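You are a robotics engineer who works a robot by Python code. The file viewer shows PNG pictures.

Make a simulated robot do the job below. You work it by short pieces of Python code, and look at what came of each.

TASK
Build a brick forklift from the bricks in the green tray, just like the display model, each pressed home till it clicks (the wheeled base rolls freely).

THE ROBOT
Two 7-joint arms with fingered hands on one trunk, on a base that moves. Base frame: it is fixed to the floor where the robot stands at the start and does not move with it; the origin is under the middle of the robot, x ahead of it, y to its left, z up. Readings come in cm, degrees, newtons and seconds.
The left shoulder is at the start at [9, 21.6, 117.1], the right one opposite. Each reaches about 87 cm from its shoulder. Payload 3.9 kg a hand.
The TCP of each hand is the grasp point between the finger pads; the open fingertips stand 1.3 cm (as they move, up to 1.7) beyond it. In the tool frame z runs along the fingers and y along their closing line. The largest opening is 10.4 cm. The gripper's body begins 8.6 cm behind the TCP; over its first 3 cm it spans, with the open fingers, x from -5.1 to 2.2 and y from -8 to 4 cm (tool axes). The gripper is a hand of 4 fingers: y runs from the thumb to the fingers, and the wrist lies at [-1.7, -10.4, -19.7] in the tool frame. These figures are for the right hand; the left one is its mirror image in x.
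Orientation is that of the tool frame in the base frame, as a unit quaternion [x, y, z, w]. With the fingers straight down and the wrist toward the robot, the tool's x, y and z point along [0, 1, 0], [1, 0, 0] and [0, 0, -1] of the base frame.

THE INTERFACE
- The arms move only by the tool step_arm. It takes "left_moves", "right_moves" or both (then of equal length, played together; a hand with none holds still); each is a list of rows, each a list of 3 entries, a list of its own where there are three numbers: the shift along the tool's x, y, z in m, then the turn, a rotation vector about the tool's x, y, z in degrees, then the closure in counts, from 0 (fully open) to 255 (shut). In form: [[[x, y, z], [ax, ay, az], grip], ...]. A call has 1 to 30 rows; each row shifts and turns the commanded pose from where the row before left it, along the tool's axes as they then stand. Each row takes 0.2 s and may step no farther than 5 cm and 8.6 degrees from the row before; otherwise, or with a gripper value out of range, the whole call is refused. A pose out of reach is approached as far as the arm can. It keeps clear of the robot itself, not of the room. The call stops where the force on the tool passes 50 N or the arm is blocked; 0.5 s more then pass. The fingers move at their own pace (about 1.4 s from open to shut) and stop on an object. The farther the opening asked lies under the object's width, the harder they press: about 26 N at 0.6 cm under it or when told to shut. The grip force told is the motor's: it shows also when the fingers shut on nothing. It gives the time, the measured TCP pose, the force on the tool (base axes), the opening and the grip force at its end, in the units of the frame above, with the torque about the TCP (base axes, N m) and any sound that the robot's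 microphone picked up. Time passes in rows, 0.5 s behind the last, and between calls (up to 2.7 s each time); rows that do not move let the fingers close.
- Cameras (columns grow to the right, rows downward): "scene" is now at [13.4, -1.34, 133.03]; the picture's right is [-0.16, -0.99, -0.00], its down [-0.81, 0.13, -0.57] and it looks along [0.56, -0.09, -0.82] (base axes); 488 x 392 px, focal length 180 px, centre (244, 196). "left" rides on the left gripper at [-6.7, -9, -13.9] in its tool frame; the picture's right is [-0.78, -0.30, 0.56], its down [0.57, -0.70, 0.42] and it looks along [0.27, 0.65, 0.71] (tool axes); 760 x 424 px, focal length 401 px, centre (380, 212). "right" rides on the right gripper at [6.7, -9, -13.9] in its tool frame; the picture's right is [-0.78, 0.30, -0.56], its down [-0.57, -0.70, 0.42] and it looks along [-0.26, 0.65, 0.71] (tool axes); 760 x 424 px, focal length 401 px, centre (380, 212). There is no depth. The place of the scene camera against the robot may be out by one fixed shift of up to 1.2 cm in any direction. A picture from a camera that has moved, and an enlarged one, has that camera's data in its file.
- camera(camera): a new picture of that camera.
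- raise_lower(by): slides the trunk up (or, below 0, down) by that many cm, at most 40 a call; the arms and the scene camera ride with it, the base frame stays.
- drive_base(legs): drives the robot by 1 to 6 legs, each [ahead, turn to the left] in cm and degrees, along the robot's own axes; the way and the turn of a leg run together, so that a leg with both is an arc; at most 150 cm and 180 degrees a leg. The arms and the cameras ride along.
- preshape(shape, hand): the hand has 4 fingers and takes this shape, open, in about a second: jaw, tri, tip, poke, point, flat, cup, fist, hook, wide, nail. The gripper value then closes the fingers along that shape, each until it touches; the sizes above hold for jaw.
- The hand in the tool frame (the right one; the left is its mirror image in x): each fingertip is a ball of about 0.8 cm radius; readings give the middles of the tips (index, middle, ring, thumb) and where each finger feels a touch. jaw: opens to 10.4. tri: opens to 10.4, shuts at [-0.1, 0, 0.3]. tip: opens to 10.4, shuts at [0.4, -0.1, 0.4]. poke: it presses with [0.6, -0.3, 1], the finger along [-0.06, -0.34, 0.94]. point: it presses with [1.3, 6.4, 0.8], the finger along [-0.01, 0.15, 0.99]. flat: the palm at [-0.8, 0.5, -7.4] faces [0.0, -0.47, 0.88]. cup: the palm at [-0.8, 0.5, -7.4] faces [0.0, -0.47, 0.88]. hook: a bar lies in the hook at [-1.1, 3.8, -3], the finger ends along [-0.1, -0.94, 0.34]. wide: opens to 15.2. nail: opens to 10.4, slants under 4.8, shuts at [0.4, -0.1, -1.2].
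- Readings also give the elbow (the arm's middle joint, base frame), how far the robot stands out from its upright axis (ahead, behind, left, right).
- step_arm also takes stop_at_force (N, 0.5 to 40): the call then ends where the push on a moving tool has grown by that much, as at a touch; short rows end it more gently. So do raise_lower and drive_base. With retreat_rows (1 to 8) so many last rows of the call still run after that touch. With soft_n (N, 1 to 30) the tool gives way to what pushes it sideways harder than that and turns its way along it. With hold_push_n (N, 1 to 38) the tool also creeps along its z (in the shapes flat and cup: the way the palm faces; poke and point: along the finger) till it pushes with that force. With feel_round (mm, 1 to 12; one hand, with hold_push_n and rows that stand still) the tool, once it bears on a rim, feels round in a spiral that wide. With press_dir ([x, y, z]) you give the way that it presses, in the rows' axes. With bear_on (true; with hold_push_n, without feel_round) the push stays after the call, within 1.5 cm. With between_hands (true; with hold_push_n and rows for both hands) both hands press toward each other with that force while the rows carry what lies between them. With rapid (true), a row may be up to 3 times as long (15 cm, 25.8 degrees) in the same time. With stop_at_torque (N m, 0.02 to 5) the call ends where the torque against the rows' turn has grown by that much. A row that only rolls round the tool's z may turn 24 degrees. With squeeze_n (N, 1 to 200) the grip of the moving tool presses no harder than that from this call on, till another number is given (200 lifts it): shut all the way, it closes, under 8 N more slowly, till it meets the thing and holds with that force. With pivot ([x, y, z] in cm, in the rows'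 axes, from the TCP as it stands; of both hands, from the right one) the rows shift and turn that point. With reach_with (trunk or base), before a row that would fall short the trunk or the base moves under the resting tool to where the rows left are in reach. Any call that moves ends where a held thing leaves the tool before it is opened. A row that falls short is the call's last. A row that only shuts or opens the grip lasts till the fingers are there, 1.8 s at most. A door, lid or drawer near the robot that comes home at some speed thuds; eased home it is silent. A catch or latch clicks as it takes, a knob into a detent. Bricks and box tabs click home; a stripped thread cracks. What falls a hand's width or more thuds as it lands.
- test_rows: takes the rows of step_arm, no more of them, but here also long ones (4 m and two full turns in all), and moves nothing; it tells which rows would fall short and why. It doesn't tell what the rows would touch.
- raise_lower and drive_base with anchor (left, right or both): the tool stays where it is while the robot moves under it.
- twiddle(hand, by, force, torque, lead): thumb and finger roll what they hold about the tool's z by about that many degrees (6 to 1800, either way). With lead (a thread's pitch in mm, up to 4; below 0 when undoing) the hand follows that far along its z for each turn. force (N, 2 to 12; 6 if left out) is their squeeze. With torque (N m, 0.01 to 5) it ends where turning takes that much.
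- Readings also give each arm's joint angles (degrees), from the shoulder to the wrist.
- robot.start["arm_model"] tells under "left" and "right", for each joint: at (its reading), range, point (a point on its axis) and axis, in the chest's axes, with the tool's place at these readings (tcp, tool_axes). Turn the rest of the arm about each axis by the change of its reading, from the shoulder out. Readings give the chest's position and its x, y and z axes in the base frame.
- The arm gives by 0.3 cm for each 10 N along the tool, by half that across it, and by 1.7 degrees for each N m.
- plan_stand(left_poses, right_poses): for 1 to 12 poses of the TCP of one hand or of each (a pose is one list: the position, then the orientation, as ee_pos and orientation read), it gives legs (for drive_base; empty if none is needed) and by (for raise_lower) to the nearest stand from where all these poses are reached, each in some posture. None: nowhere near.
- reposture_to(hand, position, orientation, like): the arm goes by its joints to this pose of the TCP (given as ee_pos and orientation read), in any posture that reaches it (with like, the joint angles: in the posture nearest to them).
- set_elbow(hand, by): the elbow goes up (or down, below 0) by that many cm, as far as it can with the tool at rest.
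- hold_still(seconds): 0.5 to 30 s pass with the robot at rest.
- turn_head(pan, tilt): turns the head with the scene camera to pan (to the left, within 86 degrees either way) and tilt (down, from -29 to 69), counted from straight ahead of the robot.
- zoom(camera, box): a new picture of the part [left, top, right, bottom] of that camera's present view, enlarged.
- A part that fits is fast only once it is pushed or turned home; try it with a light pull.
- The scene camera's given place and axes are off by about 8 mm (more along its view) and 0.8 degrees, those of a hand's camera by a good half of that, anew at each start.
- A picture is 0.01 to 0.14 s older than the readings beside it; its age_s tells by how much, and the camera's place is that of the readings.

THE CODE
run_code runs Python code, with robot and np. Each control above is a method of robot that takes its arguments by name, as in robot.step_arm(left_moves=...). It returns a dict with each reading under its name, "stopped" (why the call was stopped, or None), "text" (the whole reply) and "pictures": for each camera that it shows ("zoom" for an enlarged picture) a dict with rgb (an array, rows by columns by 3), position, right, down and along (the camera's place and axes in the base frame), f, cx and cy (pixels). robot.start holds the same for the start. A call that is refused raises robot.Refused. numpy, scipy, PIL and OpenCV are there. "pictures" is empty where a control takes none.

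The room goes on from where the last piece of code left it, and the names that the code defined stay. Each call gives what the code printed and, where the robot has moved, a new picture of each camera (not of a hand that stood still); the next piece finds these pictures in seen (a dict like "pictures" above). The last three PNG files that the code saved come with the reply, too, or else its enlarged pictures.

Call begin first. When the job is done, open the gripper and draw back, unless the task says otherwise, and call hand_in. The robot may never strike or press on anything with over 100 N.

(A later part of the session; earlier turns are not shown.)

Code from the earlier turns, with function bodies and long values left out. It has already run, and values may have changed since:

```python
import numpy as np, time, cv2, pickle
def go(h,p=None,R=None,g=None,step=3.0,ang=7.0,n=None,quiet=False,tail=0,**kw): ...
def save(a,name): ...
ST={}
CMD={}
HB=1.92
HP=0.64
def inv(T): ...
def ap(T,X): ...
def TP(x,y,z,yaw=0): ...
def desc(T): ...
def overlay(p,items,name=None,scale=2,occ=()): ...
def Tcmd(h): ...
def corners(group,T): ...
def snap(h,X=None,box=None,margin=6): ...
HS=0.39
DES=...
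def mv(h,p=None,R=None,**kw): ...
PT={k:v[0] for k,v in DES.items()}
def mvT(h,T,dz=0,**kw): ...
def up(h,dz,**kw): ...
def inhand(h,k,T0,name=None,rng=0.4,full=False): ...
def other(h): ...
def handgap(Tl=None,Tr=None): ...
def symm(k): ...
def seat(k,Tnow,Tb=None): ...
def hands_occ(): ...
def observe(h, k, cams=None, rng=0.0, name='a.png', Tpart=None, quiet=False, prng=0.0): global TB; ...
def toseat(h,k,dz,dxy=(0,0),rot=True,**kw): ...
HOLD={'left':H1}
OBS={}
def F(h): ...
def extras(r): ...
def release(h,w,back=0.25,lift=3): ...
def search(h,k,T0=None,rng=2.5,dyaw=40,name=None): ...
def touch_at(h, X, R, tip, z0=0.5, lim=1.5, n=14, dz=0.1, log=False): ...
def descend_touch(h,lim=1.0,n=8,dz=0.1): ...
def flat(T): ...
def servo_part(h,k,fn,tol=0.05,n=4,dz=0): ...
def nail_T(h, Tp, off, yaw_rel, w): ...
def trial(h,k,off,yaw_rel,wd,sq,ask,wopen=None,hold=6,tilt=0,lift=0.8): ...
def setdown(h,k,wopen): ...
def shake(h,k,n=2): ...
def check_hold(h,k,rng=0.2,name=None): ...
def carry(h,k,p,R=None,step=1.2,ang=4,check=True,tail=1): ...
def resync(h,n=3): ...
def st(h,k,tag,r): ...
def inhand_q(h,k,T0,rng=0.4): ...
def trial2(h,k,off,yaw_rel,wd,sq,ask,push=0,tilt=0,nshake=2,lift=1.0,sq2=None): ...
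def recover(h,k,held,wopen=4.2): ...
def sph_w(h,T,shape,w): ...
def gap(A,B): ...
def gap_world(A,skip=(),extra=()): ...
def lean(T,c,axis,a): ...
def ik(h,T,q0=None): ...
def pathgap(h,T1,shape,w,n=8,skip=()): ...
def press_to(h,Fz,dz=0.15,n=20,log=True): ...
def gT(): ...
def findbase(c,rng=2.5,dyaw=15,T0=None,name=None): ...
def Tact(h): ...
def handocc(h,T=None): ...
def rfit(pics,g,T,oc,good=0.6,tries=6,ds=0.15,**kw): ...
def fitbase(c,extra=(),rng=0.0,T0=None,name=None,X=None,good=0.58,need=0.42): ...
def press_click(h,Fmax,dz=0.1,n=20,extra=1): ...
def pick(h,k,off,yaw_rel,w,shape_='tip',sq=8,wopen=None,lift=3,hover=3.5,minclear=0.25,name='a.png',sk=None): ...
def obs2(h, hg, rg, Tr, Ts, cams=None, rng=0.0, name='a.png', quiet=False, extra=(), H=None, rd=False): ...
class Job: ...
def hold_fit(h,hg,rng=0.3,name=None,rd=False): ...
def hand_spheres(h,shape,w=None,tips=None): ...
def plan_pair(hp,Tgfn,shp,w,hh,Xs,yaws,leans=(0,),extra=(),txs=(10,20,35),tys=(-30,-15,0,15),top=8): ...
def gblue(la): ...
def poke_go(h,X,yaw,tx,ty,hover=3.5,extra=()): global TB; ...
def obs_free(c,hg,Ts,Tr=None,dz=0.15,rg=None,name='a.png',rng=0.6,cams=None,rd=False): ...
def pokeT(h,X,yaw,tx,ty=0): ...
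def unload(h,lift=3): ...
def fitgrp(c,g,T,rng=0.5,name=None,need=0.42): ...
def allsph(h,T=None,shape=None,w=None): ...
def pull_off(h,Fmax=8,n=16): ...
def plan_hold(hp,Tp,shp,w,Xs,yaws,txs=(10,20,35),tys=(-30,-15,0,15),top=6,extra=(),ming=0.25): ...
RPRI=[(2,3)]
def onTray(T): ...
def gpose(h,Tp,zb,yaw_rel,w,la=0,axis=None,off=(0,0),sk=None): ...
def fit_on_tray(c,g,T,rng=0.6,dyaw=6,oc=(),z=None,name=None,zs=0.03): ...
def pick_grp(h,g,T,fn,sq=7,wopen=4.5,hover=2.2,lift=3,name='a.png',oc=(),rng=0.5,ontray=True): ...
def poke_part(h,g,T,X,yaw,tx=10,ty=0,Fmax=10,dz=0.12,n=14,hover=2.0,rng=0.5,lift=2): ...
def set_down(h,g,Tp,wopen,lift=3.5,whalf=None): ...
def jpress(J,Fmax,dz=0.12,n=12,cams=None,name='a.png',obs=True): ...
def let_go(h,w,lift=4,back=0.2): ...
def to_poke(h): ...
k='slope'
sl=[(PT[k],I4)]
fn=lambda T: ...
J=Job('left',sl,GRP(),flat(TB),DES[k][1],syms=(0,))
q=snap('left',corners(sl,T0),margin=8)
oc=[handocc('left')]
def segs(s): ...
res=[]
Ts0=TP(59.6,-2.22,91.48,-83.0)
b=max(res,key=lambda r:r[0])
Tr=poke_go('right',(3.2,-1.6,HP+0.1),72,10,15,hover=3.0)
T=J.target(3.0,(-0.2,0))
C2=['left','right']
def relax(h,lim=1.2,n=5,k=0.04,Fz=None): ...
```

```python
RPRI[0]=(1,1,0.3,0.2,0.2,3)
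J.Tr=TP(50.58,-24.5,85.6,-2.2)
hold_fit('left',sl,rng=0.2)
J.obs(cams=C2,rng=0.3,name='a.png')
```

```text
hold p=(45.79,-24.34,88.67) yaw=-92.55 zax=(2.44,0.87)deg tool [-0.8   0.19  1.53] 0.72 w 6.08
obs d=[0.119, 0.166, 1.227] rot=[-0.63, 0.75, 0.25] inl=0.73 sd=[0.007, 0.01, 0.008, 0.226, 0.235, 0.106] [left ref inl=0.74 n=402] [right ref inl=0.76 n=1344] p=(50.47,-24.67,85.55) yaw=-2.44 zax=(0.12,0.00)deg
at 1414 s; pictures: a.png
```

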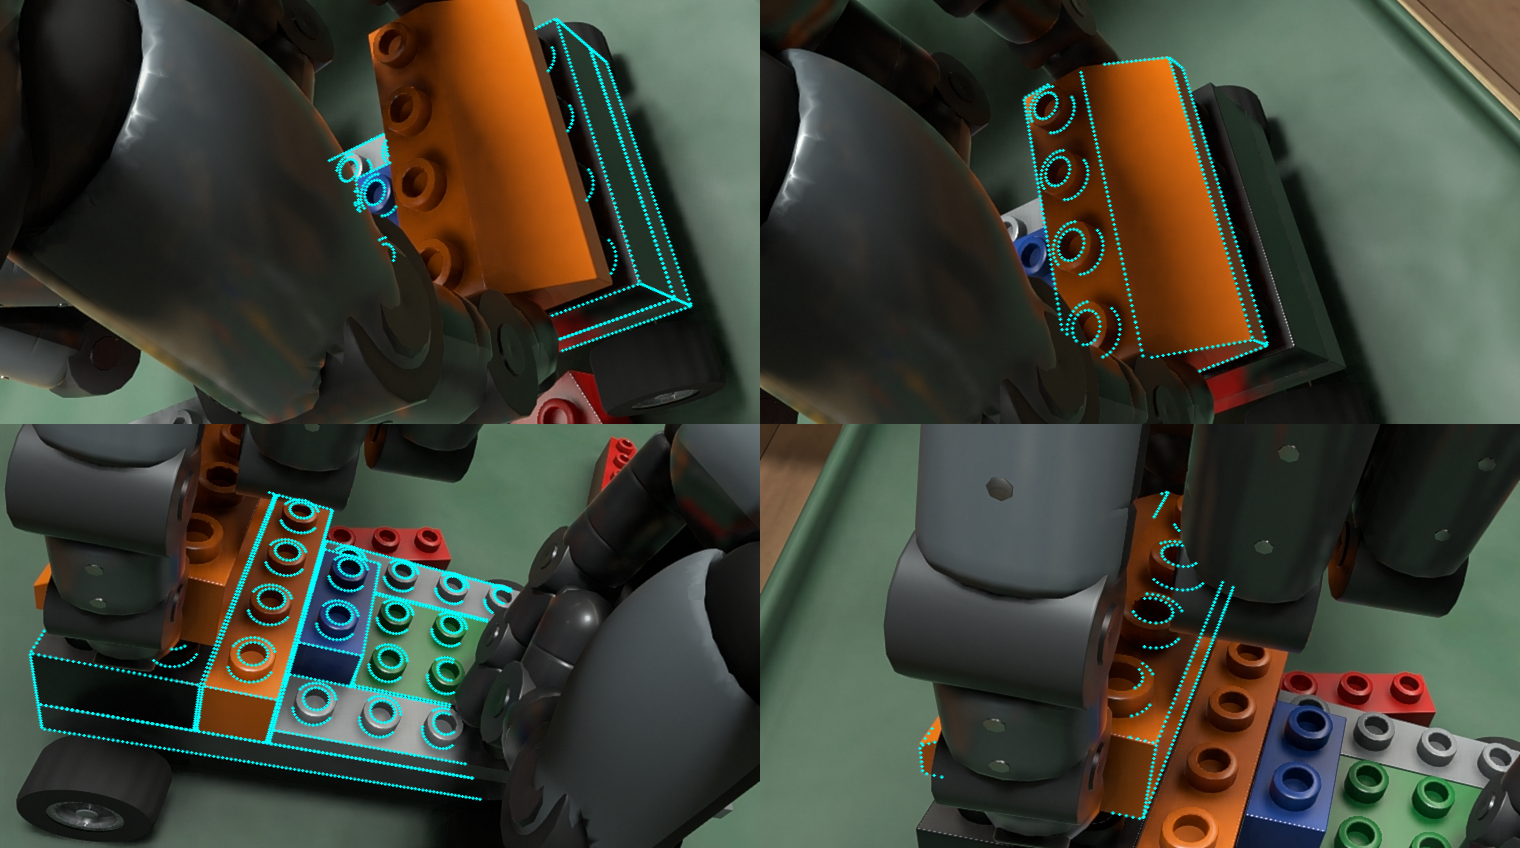

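```python
okk=J.align(0.55,(0,0),tol=0.045,cams=C2,rtol=0.7,name='a.png');print(okk,F('right'))
```

```text
obs d=[-0.142, -0.163, 0.458] rot=[0.17, 0.07, -0.3] inl=0.75 sd=[0.006, 0.011, 0.009, 0.238, 0.236, 0.109] [left ref inl=0.69 n=382] [right ref inl=0.71 n=1308] p=(50.62,-24.48,85.64) yaw=-2.17 zax=(0.12,-0.03)deg
obs d=[-0.008, 0.08, 0.566] rot=[0.39, -0.03, -0.24] inl=0.71 sd=[0.007, 0.01, 0.008, 0.22, 0.243, 0.105] [left ref inl=0.73 n=400] [right ref inl=0.71 n=1323] p=(50.63,-24.55,85.63) yaw=-2.23 zax=(0.16,-0.03)deg
obs d=[-0.019, -0.061, 0.6] rot=[0.07, -0.07, -0.17] inl=0.72 sd=[0.007, 0.01, 0.009, 0.234, 0.233, 0.109] [left ref inl=0.73 n=363] [right ref inl=0.71 n=1320] p=(50.64,-24.51,85.57) yaw=-2.20 zax=(0.20,-0.04)deg
obs d=[0.037, -0.04, 0.551] rot=[0.13, 0.1, -0.17] inl=0.72 sd=[0.007, 0.01, 0.009, 0.235, 0.239, 0.108] [left ref inl=0.77 n=369] [right ref inl=0.7 n=1321] p=(50.60,-24.47,85.57) yaw=-2.19 zax=(0.16,-0.03)deg
True [-0.48  1.55  7.7 ]
at 1418 s; pictures: scene, left, a.png
```

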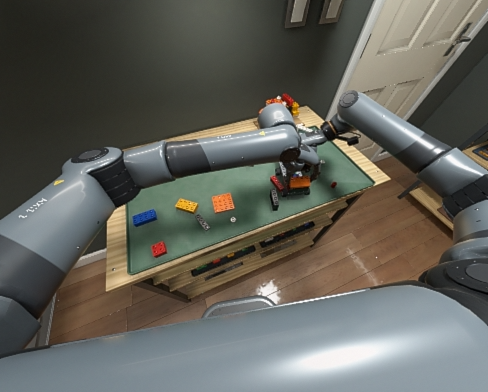

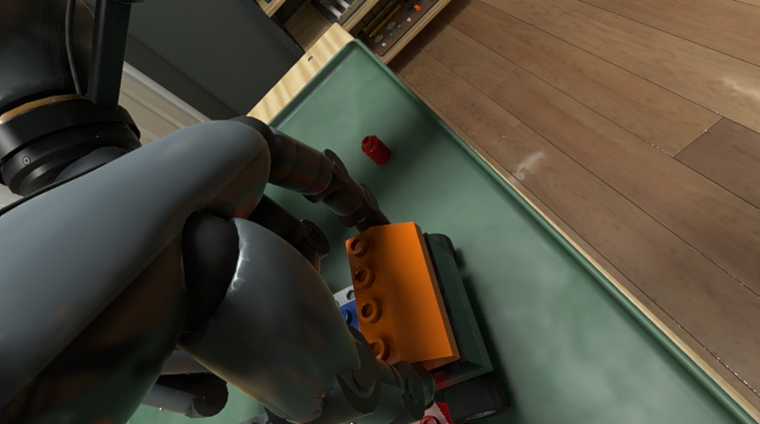

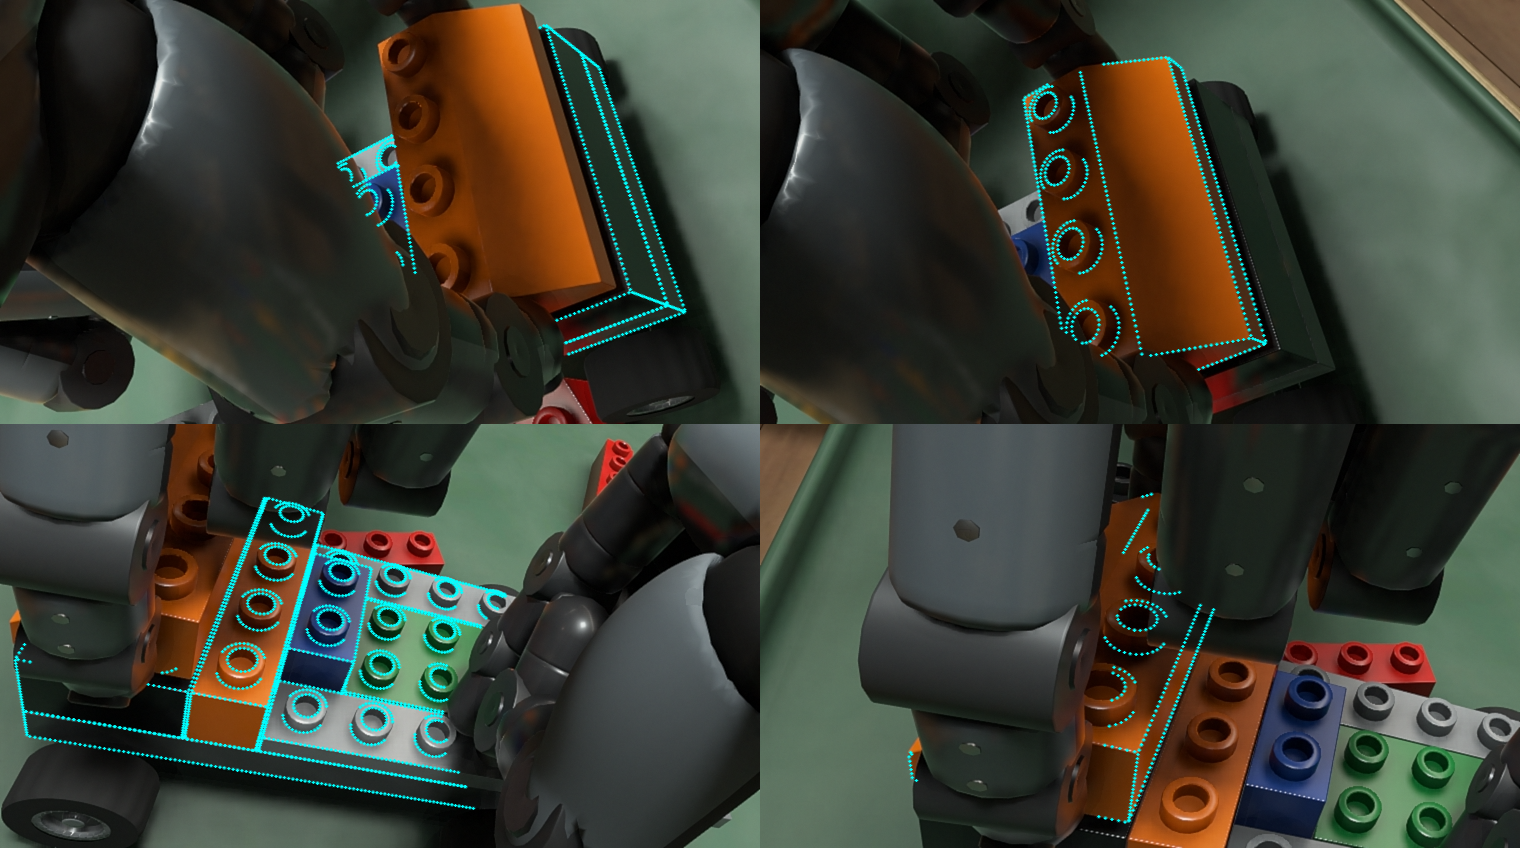

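```python
r=jpress(J,8,cams=C2);print(F('right'),np.round(HOLD['left'][:3,3],2))
```

```text
Fz [0.1, 2.1, 3.2, 4.9, 5.6, 6.4, 6.9, 6.8, 6.4, 6.5, 6.6, 6.9] last F [-0.52 -0.52  6.9 ] M [-0.04, 0.06, 0.01] []
obs d=[0.023, -0.011, 0.338] rot=[0.04, 0.93, -0.01] inl=0.71 sd=[0.008, 0.01, 0.009, 0.221, 0.266, 0.116] [left ref inl=0.7 n=397] [right ref inl=0.71 n=1139] p=(50.56,-24.52,85.10) yaw=-2.22 zax=(0.23,-0.02)deg
[0.39 0.52 6.97] [-0.83  0.17  0.73]
at 1431 s; pictures: scene, left, a.png
```

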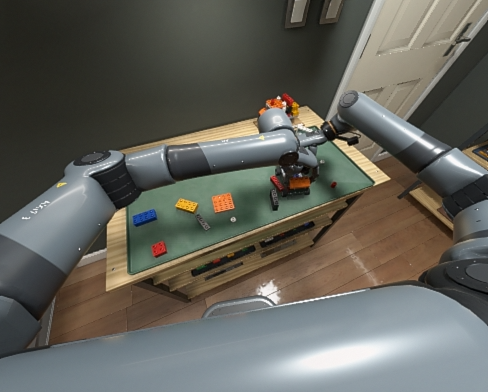

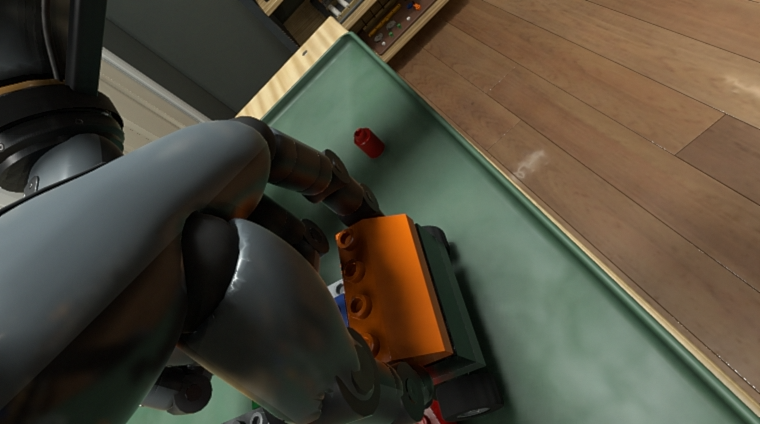

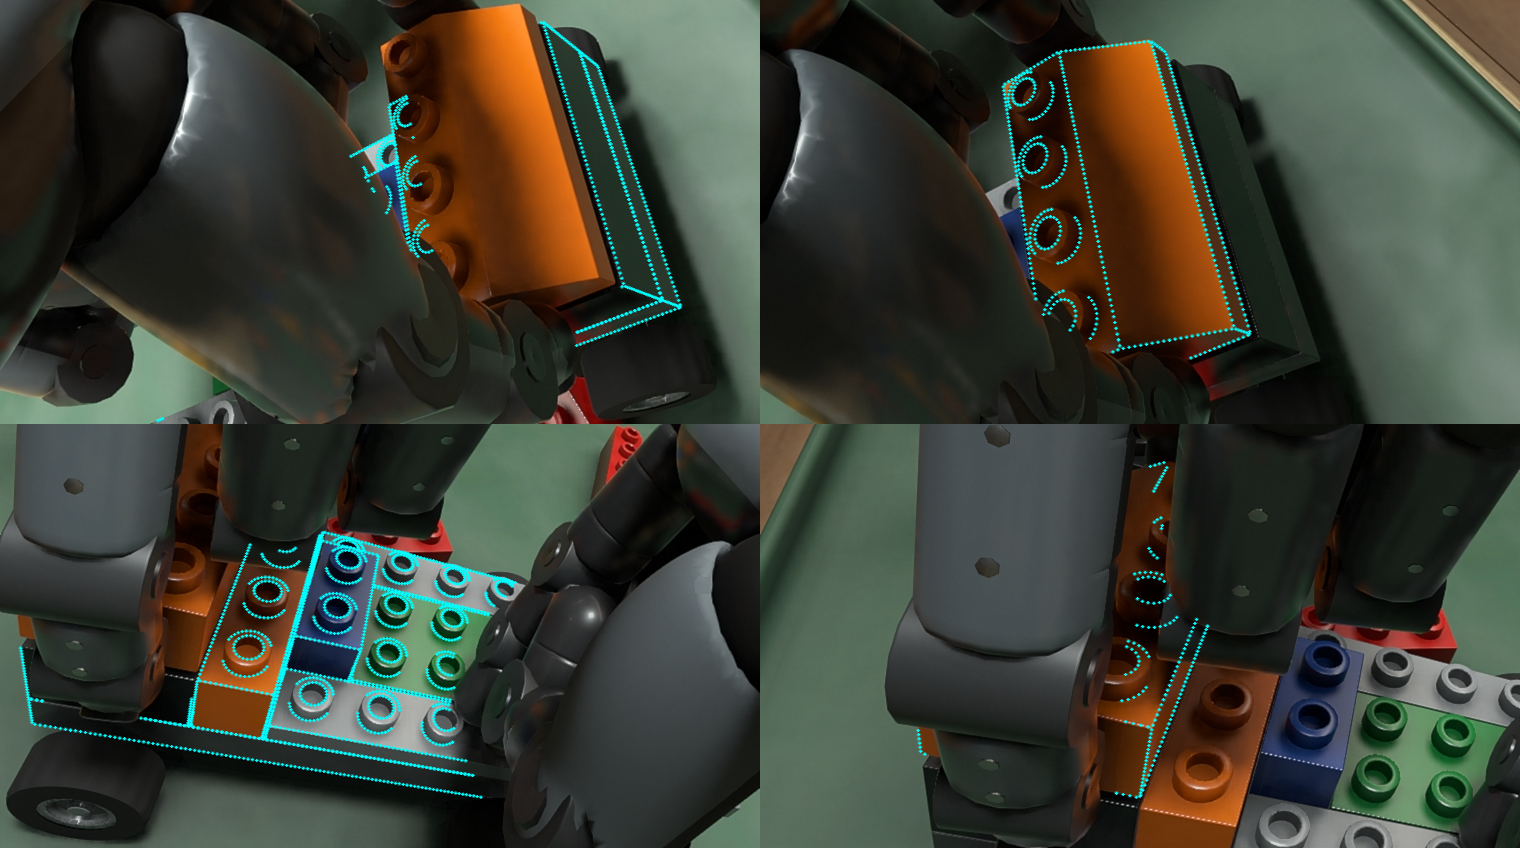

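```python
TB=flat(J.Tr);TB[2,3]=85.6
let_go('left',6.34,lift=6)
to_poke('left')
ex=[(PT[k],TB@TP(0,0,0.33)@DES[k][1])]
Tr=poke_go('left',(-4.6,0,2*HB+0.45),-88,10,0,hover=2.5,extra=ex)
print(ST['left_fingertips'][0],handgap())
r=press_click('left',17,dz=0.15,n=16);print(F('right'))
unload('left',lift=3.2)
print(obs_free('left',sl,DES[k][1],dz=0.15,name='a.png',rng=0.5,cams=C2)[:2])
```

```text
left poke tips [-0.52, -0.99, -0.1] [-1.73, -0.24, -3.46]
left poke tips [-0.6, -0.84, -0.06] [-1.76, -0.05, -3.5]
left poke tips [-0.72, -0.03, 0.38] [-0.76, -0.25, -3.97]
path [4.42 4.63]
p=(50.54,-24.51,85.51) yaw=-2.51 zax=(0.52,0.21)deg 0.81
path [4.37 2.05]
[-0.72, -0.03, 0.38] 4.4
Fz [-0.2, 0.1, 0.4, 1.3, 2.4, 4.8, 6.5, 8.3, 10.5, 13.5, 15.2, 15.2, 18.0] last F [-1.03  3.19 18.  ] M [-0.13, 0.11, -0.02] []
[1.08 0.62 5.05]
obs d=[-0.015, -0.0, 0.23] rot=[1.55, 6.16, 0.06] inl=0.76 sd=[0.004, 0.006, 0.005, 0.12, 0.161, 0.07] [left ref inl=0.75 n=575] [right ref inl=0.75 n=1326] p=(50.59,-24.77,85.58) yaw=-2.56 zax=(0.42,-0.06)deg
(array([-0.02, -0.  ,  0.23]), array([1.55, 6.16, 0.06]))
at 1471 s; pictures: scene, left, a.png
```

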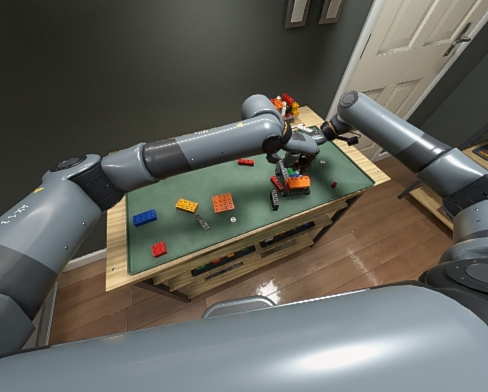

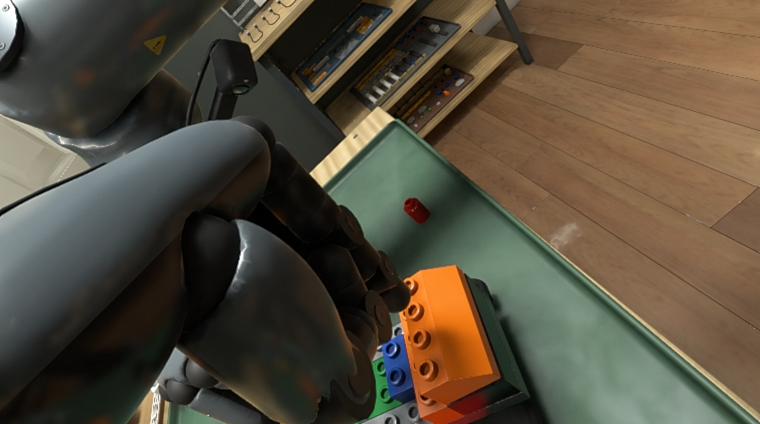

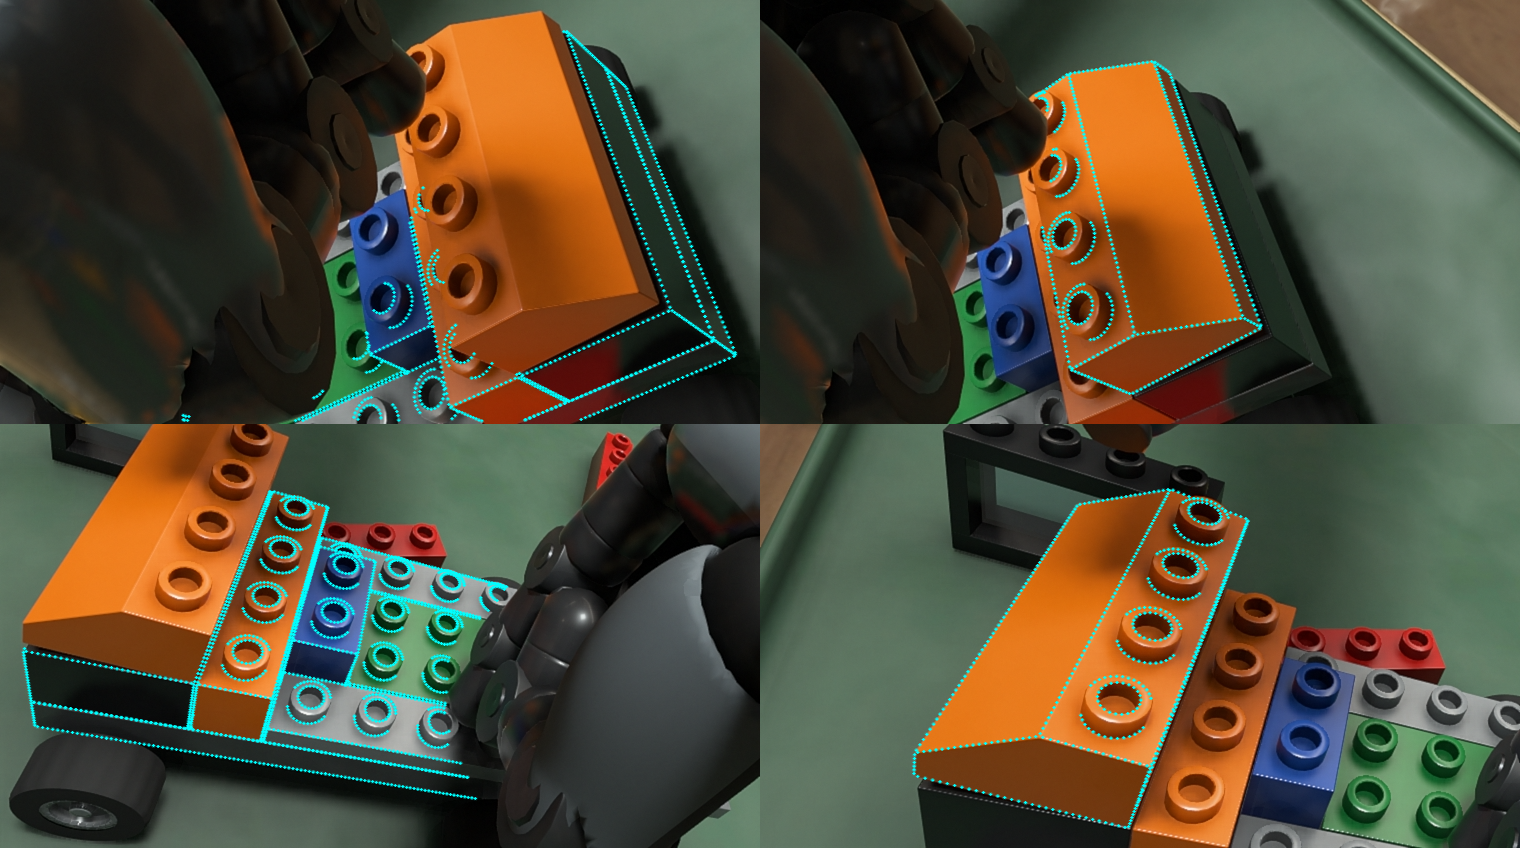

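```python
TB=flat(OBS['Tr'])
relax('right',Fz=9)
ex=[(PT[k],TB@OBS['T'])]
Tr=poke_go('left',(-5.85,0.35,HB+1.65),-88,10,-8,hover=2.5,extra=ex)
for i in range(18):
    r=up('left',-0.15,tail=3,quiet=True);f=F('left');print(f,F('right'),extras(r))
    if r.get('heard') or f[2]>18 or abs(f[0])>7: break
print(ST['left_fingertips'][0],ST['left_touch'])
a=snap('right',corners(sl,TB@DES[k][1]),margin=40);save(a['rgb'],'b.png')
```

```text
relax right [0.3  0.23 7.83]
path [5.02 3.89]
p=(50.62,-24.72,85.64) yaw=-2.19 zax=(0.28,0.81)deg 0.83
path [6.16 1.45]
[-0.16  0.19 -0.6 ] [-0.3   0.71  7.86] {}
[ 0.39 -0.19 -0.22] [-0.15 -0.17  8.29] {}
[-0.3  -0.23  0.13] [-0.04 -0.53  8.41] {}
[-0.24  0.1  -0.2 ] [ 0.07 -0.14  7.57] {}
[-0.15  0.04 -0.07] [-0.23 -0.19  7.92] {}
[-0.3  -0.01  0.86] [0.25 0.07 7.77] {}
[-1.27  0.2   2.6 ] [ 0.88 -0.01  7.71] {}
[-2.61  0.89  4.85] [ 2.48 -1.    7.08] {}
[-3.37  1.55  8.  ] [ 3.56 -1.02  6.48] {}
[-3.01  0.61  9.47] [ 3.42 -1.25  6.27] {}
[-2.81  0.25 11.21] [ 3.09 -1.17  6.55] {}
[-4.16  1.31 12.28] [ 4.07 -1.28  5.74] {}
[-5.08  2.66 14.17] [ 4.93 -1.75  5.65] {}
[-5.56  1.31 12.15] [ 5.38 -1.53  5.69] {}
[-5.72  1.41 12.65] [ 5.56 -0.24  4.57] {}
[-6.13  0.11 13.43] [6.12 0.27 5.09] {}
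[-4.44 -0.57  1.46] [4.09 1.42 6.84] {}
[-3.68  0.18  1.55] [3.96 0.76 7.48] {}
[-0.7, 0.03, 0.28] [[-0.06, 0.13, 0.52], None, None, None]
at 1494 s; pictures: scene, left, a.png, b.png
```

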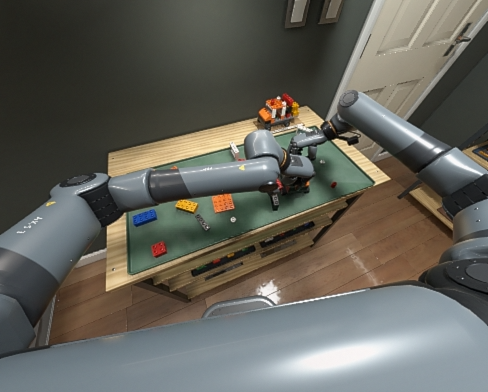

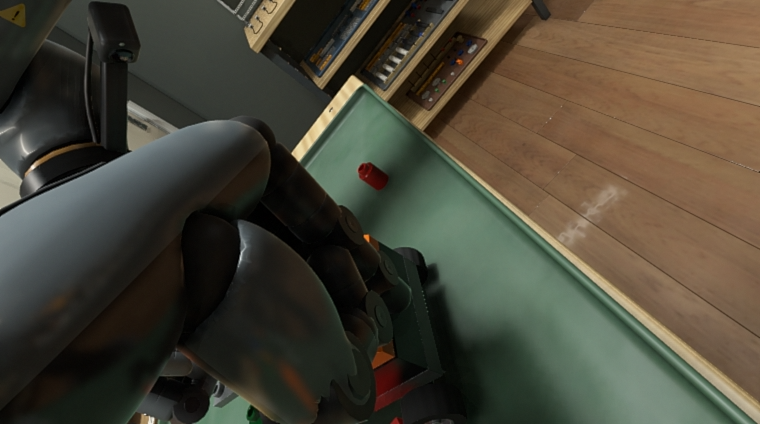

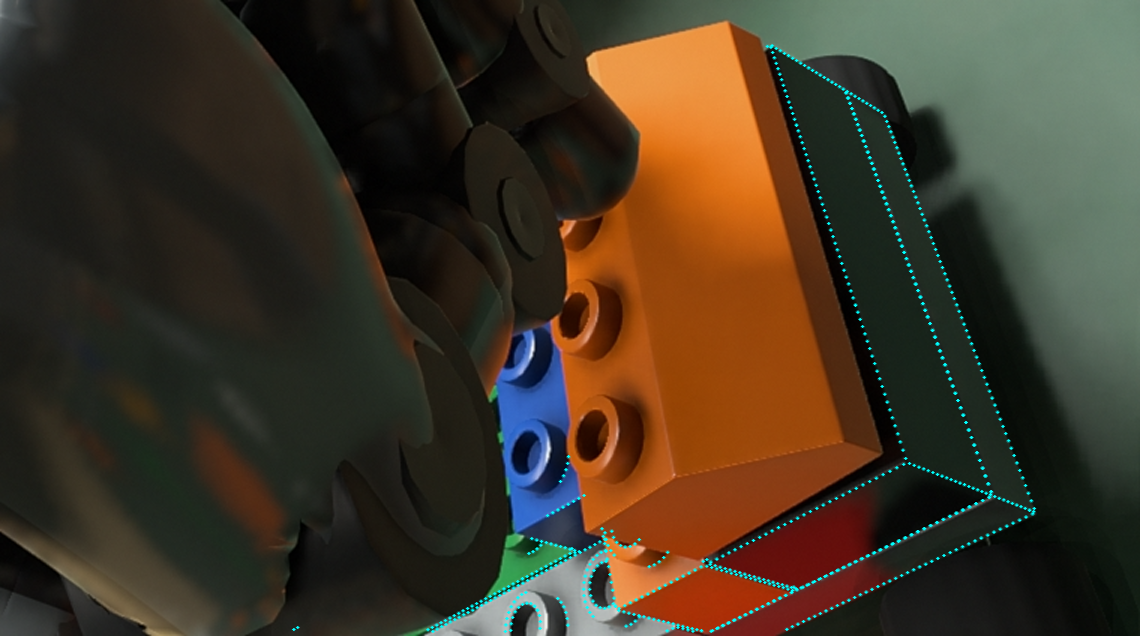

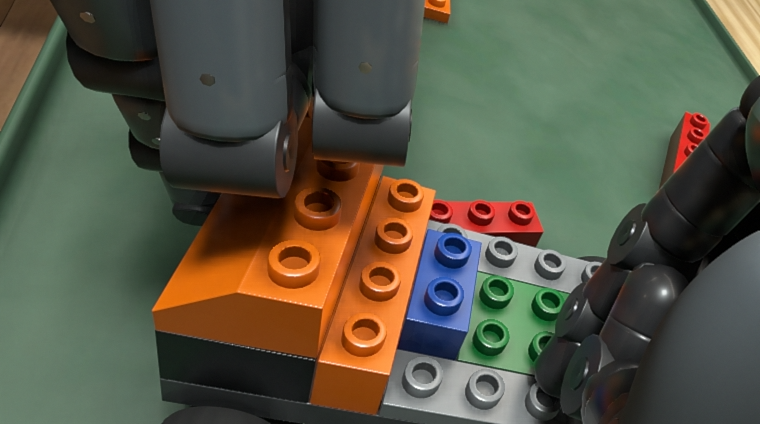

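```python
go('left',CMD['left'][0]+[-0.8,0,0.1],step=0.25,tail=2,quiet=True);print(F('left'),F('right'))
go('left',CMD['left'][0]+[-0.2,0,2.5],step=0.6,quiet=True)
T=pokeT('left',ap(TB,(-4.6,0,2*HB+0.45)),-88,10,0);mvT('left',T,3,quiet=True,tail=2)
relax('right',Fz=8)
print(obs_free('left',sl,DES[k][1],dz=0.1,name='a.png',rng=0.7,cams=C2)[:2])
```

```text
[ 0.28 -0.05 -0.02] [0.05 1.32 7.7 ]
relax right [-0.08  1.19  7.77]
obs d=[0.008, -0.032, 0.073] rot=[1.36, -2.1, -0.06] inl=0.89 sd=[0.004, 0.006, 0.005, 0.123, 0.148, 0.064] [left ref inl=0.85 n=548] [right ref inl=0.73 n=1121] p=(50.89,-24.82,85.51) yaw=-2.57 zax=(0.78,0.45)deg
(array([ 0.01, -0.03,  0.07]), array([ 1.36, -2.1 , -0.06]))
at 1499 s; pictures: scene, left, a.png
```

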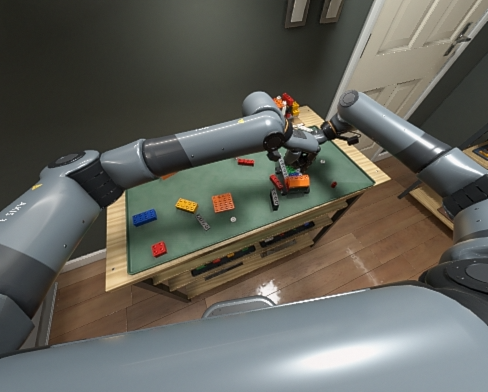

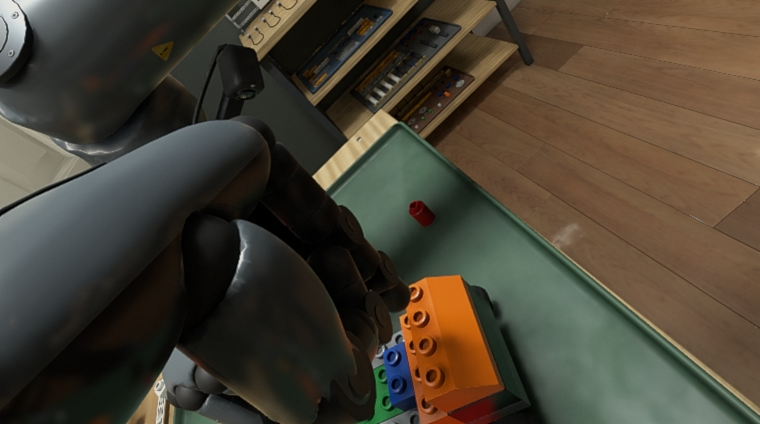

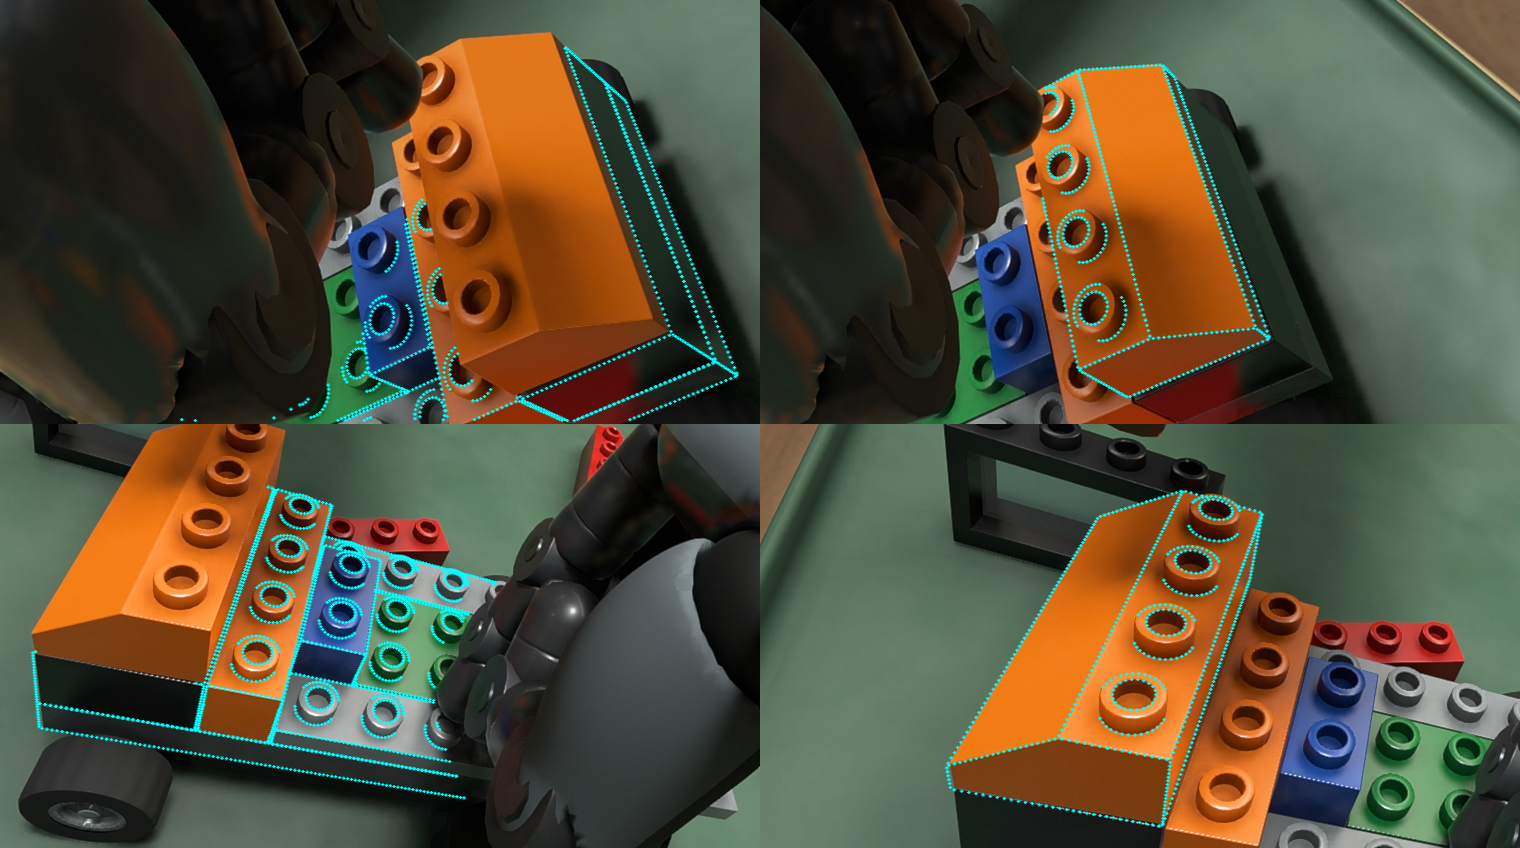

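```python
TB=flat(OBS['Tr'])
ex=[(PT[k],TB@OBS['T'])]
Tr=poke_go('left',(-4.1,0.9,2*HB+HS+0.1),-88,10,0,hover=2.2,extra=ex)
r=press_click('left',22,dz=0.18,n=16);print(F('right'))
unload('left',lift=3.2)
print(obs_free('left',sl,DES[k][1],dz=0.02,name='a.png',rng=0.5,cams=C2)[:2])
```

```text
path [3.94 4.36]
p=(51.04,-24.77,85.76) yaw=-2.36 zax=(0.33,0.55)deg 0.74
path [3.53 2.42]
Fz [0.2, 0.1, -0.0, 0.1, 2.4, 6.3, 9.4, 13.0, 17.9, 18.3, 16.9, 19.2, 20.8, 24.0] last F [ 0.17  0.37 24.02] M [-0.06, 0.17, 0.0] []
[-0.26 -0.09  5.43]
obs d=[-0.016, -0.006, 0.02] rot=[0.17, 1.4, -0.04] inl=0.86 sd=[0.005, 0.006, 0.004, 0.117, 0.162, 0.067] [left ref inl=0.83 n=683] [right ref inl=0.75 n=1157] p=(51.07,-24.64,85.73) yaw=-2.30 zax=(0.46,0.36)deg
(array([-0.02, -0.01,  0.02]), array([ 0.17,  1.4 , -0.04]))
at 1519 s; pictures: scene, left, a.png
```

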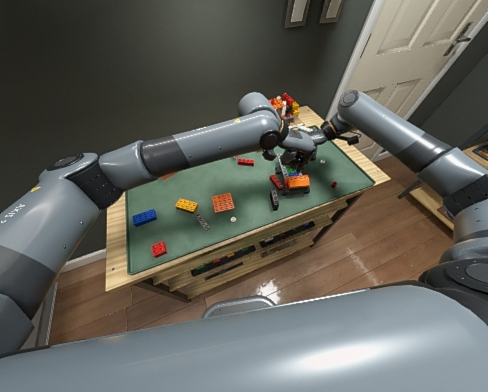

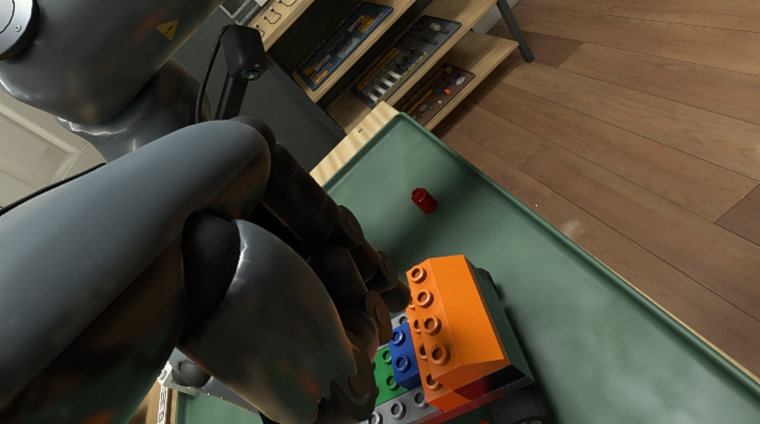

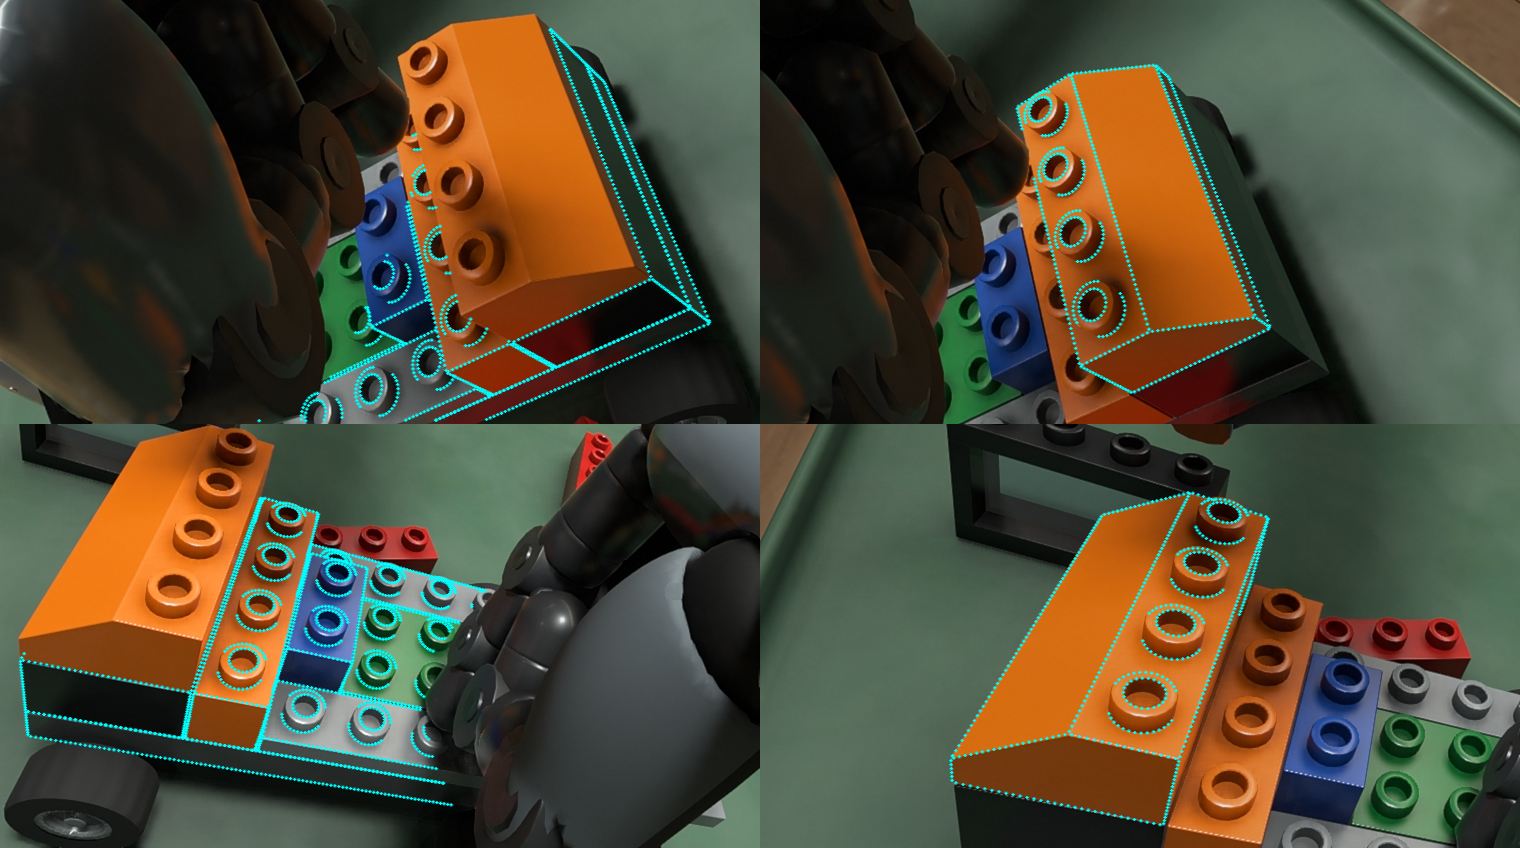

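```python
TB=flat(OBS['Tr'])
relax('right',Fz=9)
ex=[(PT[k],TB@OBS['T'])]
Tr=poke_go('left',(-5.15,0.1,2*HB-0.05),-88,10,0,hover=2.2,extra=ex)
for i in range(14):
    r=up('left',-0.17,tail=3,quiet=True);f=F('left');print(f,F('right'),extras(r))
    if r.get('heard') or f[2]>22 or abs(f[0])>6: break
unload('left',lift=3.2)
print(obs_free('left',sl,DES[k][1],dz=0.0,name='a.png',rng=0.5,cams=C2)[:2])
```

```text
relax right [ 0.22 -0.06  8.06]
path [4.05 3.82]
p=(51.05,-24.76,85.66) yaw=-2.32 zax=(0.61,0.10)deg 0.86
path [4.36 1.56]
[-0.2  -0.04 -0.2 ] [0.18 0.89 8.33] {}
[ 0.02 -0.16  0.09] [-0.15  0.4   7.88] {}
[ 0.11  0.51 -0.39] [-0.09  0.18  8.21] {}
[-0.04  0.44  0.94] [0.17 0.35 8.18] {}
[-0.81  0.67  6.14] [ 0.65 -0.27  7.15] {}
[-1.19  0.58  8.62] [0.5  0.16 7.01] {}
[-0.04  1.   11.43] [-0.36 -0.42  6.99] {}
[-0.3   3.44 14.03] [ 0.38 -0.46  6.31] {}
[-0.62  5.03 18.06] [ 0.99 -0.87  5.84] {}
[-1.95  5.67 19.76] [ 2.15 -0.81  5.04] {}
[-1.25  5.83 21.37] [ 1.2  -0.86  5.12] {}
[-1.53  7.09 24.3 ] [ 1.85 -0.7   5.34] {}
obs d=[-0.016, 0.001, 0.011] rot=[0.3, 0.48, -0.05] inl=0.88 sd=[0.005, 0.007, 0.005, 0.13, 0.168, 0.07] [left ref inl=0.88 n=473] [right ref inl=0.72 n=1162] p=(51.04,-24.64,85.79) yaw=-2.17 zax=(0.25,0.39)deg
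(array([-0.02,  0.  ,  0.01]), array([ 0.3 ,  0.48, -0.05]))
at 1539 s; pictures: scene, left, a.png
```

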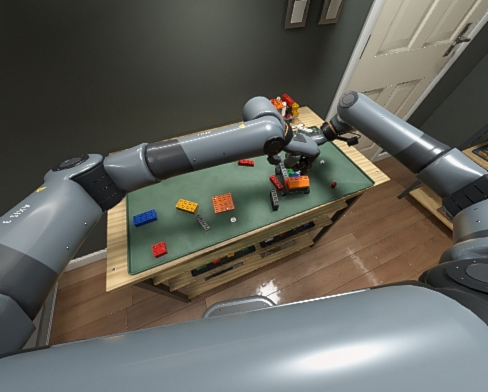

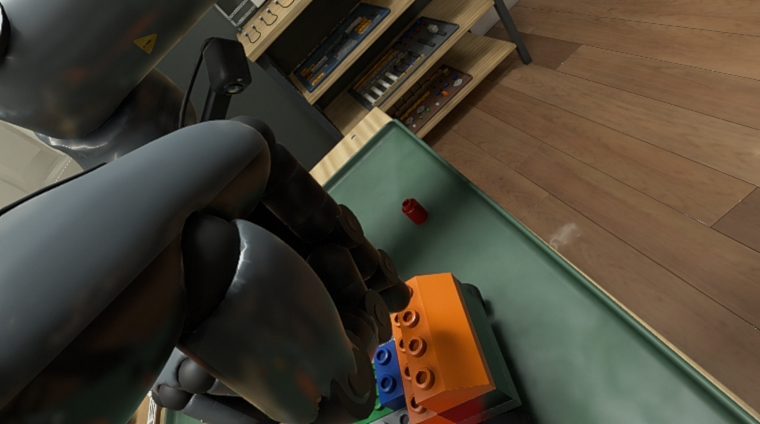

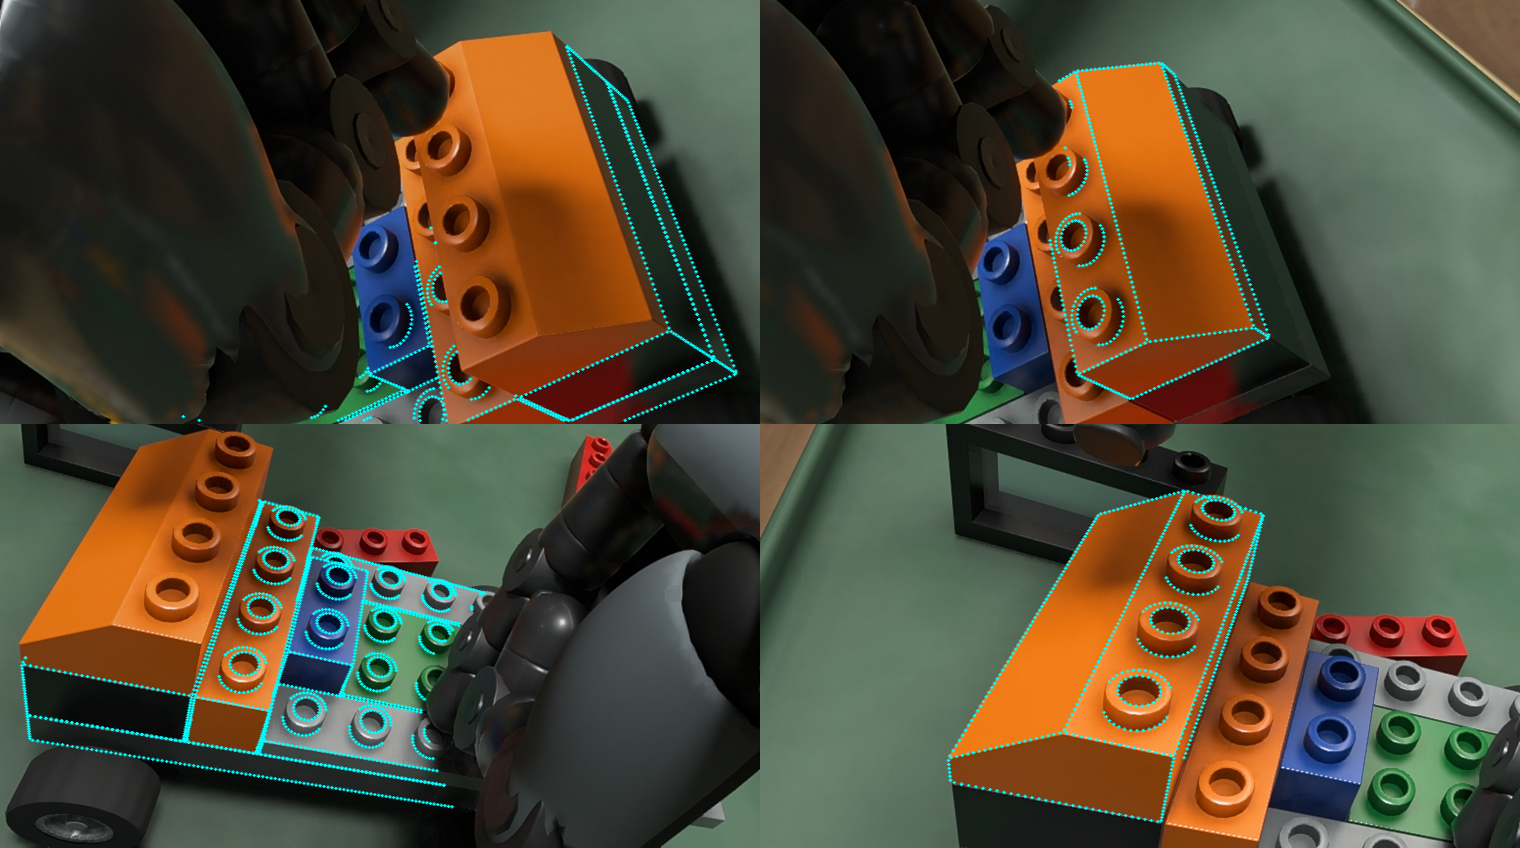

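```python
HEARD=[]
def upd(r):
    for k_,v in r.items():
        if k_ not in('pictures',): ST[k_]=v
    if r.get('heard'): HEARD.append((r.get('clock'),r['heard']));print('   >>> heard',r['heard'],'at',r.get('clock'))
    return r
def push(h,Fmax,dz=0.17,n=20,klat=0.02,lim=7):
    log=[]
    for i in range(n):
        f=F(h) if i else np.zeros(3);d=np.r_[np.clip(f[:2]*klat,-0.1,0.1)*(np.abs(f[:2])>1.5),-dz]
        r=go(h,CMD[h][0]+d,tail=3,quiet=True);f=F(h);log.append(round(float(f[2]),1))
        if r.get('heard') or f[2]>Fmax or np.hypot(*f[:2])>lim or r['stopped']: break
    print('push',log,'last',f,'other',F(other(h)),r.get('heard'));return r
TB=flat(OBS['Tr'])
relax('right',Fz=10)
Tr=poke_go('left',(-5.2,1.0,2*HB-0.1),-88,10,0,hover=2.2,extra=ex)
r=push('left',32,klat=0.015)
unload('left',lift=3.2)
print(obs_free('left',sl,DES[k][1],dz=0.0,name='a.png',rng=0.5,cams=C2)[:2])
```

```text
relax right [-0.05  0.52 10.78]
path [4.81 3.77]
p=(51.07,-24.60,85.85) yaw=-2.15 zax=(0.58,0.50)deg 0.83
path [4.59 1.65]
push [0.2, -0.0, 0.1, -0.5, 1.6, 4.2, 6.5, 8.3, 9.4, 10.6, 11.8, 12.4, 14.7, 14.1, 3.5, 1.9, 1.0, 1.2, 1.2, 0.6] last [-1.09  0.63  0.57] other [ 1.62 -0.56 10.59] None
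obs d=[-0.025, -0.07, 0.145] rot=[-3.98, -1.19, -0.18] inl=0.64 sd=[0.005, 0.018, 0.019, 0.185, 0.177, 0.079] [left ref inl=0.53 n=441] [right ref inl=0.47 n=1097] p=(51.44,-25.28,84.09) yaw=-1.59 zax=(-0.63,-1.82)deg
(array([-0.02, -0.07,  0.14]), array([-3.98, -1.19, -0.18]))
at 1566 s; pictures: scene, left, a.png
```

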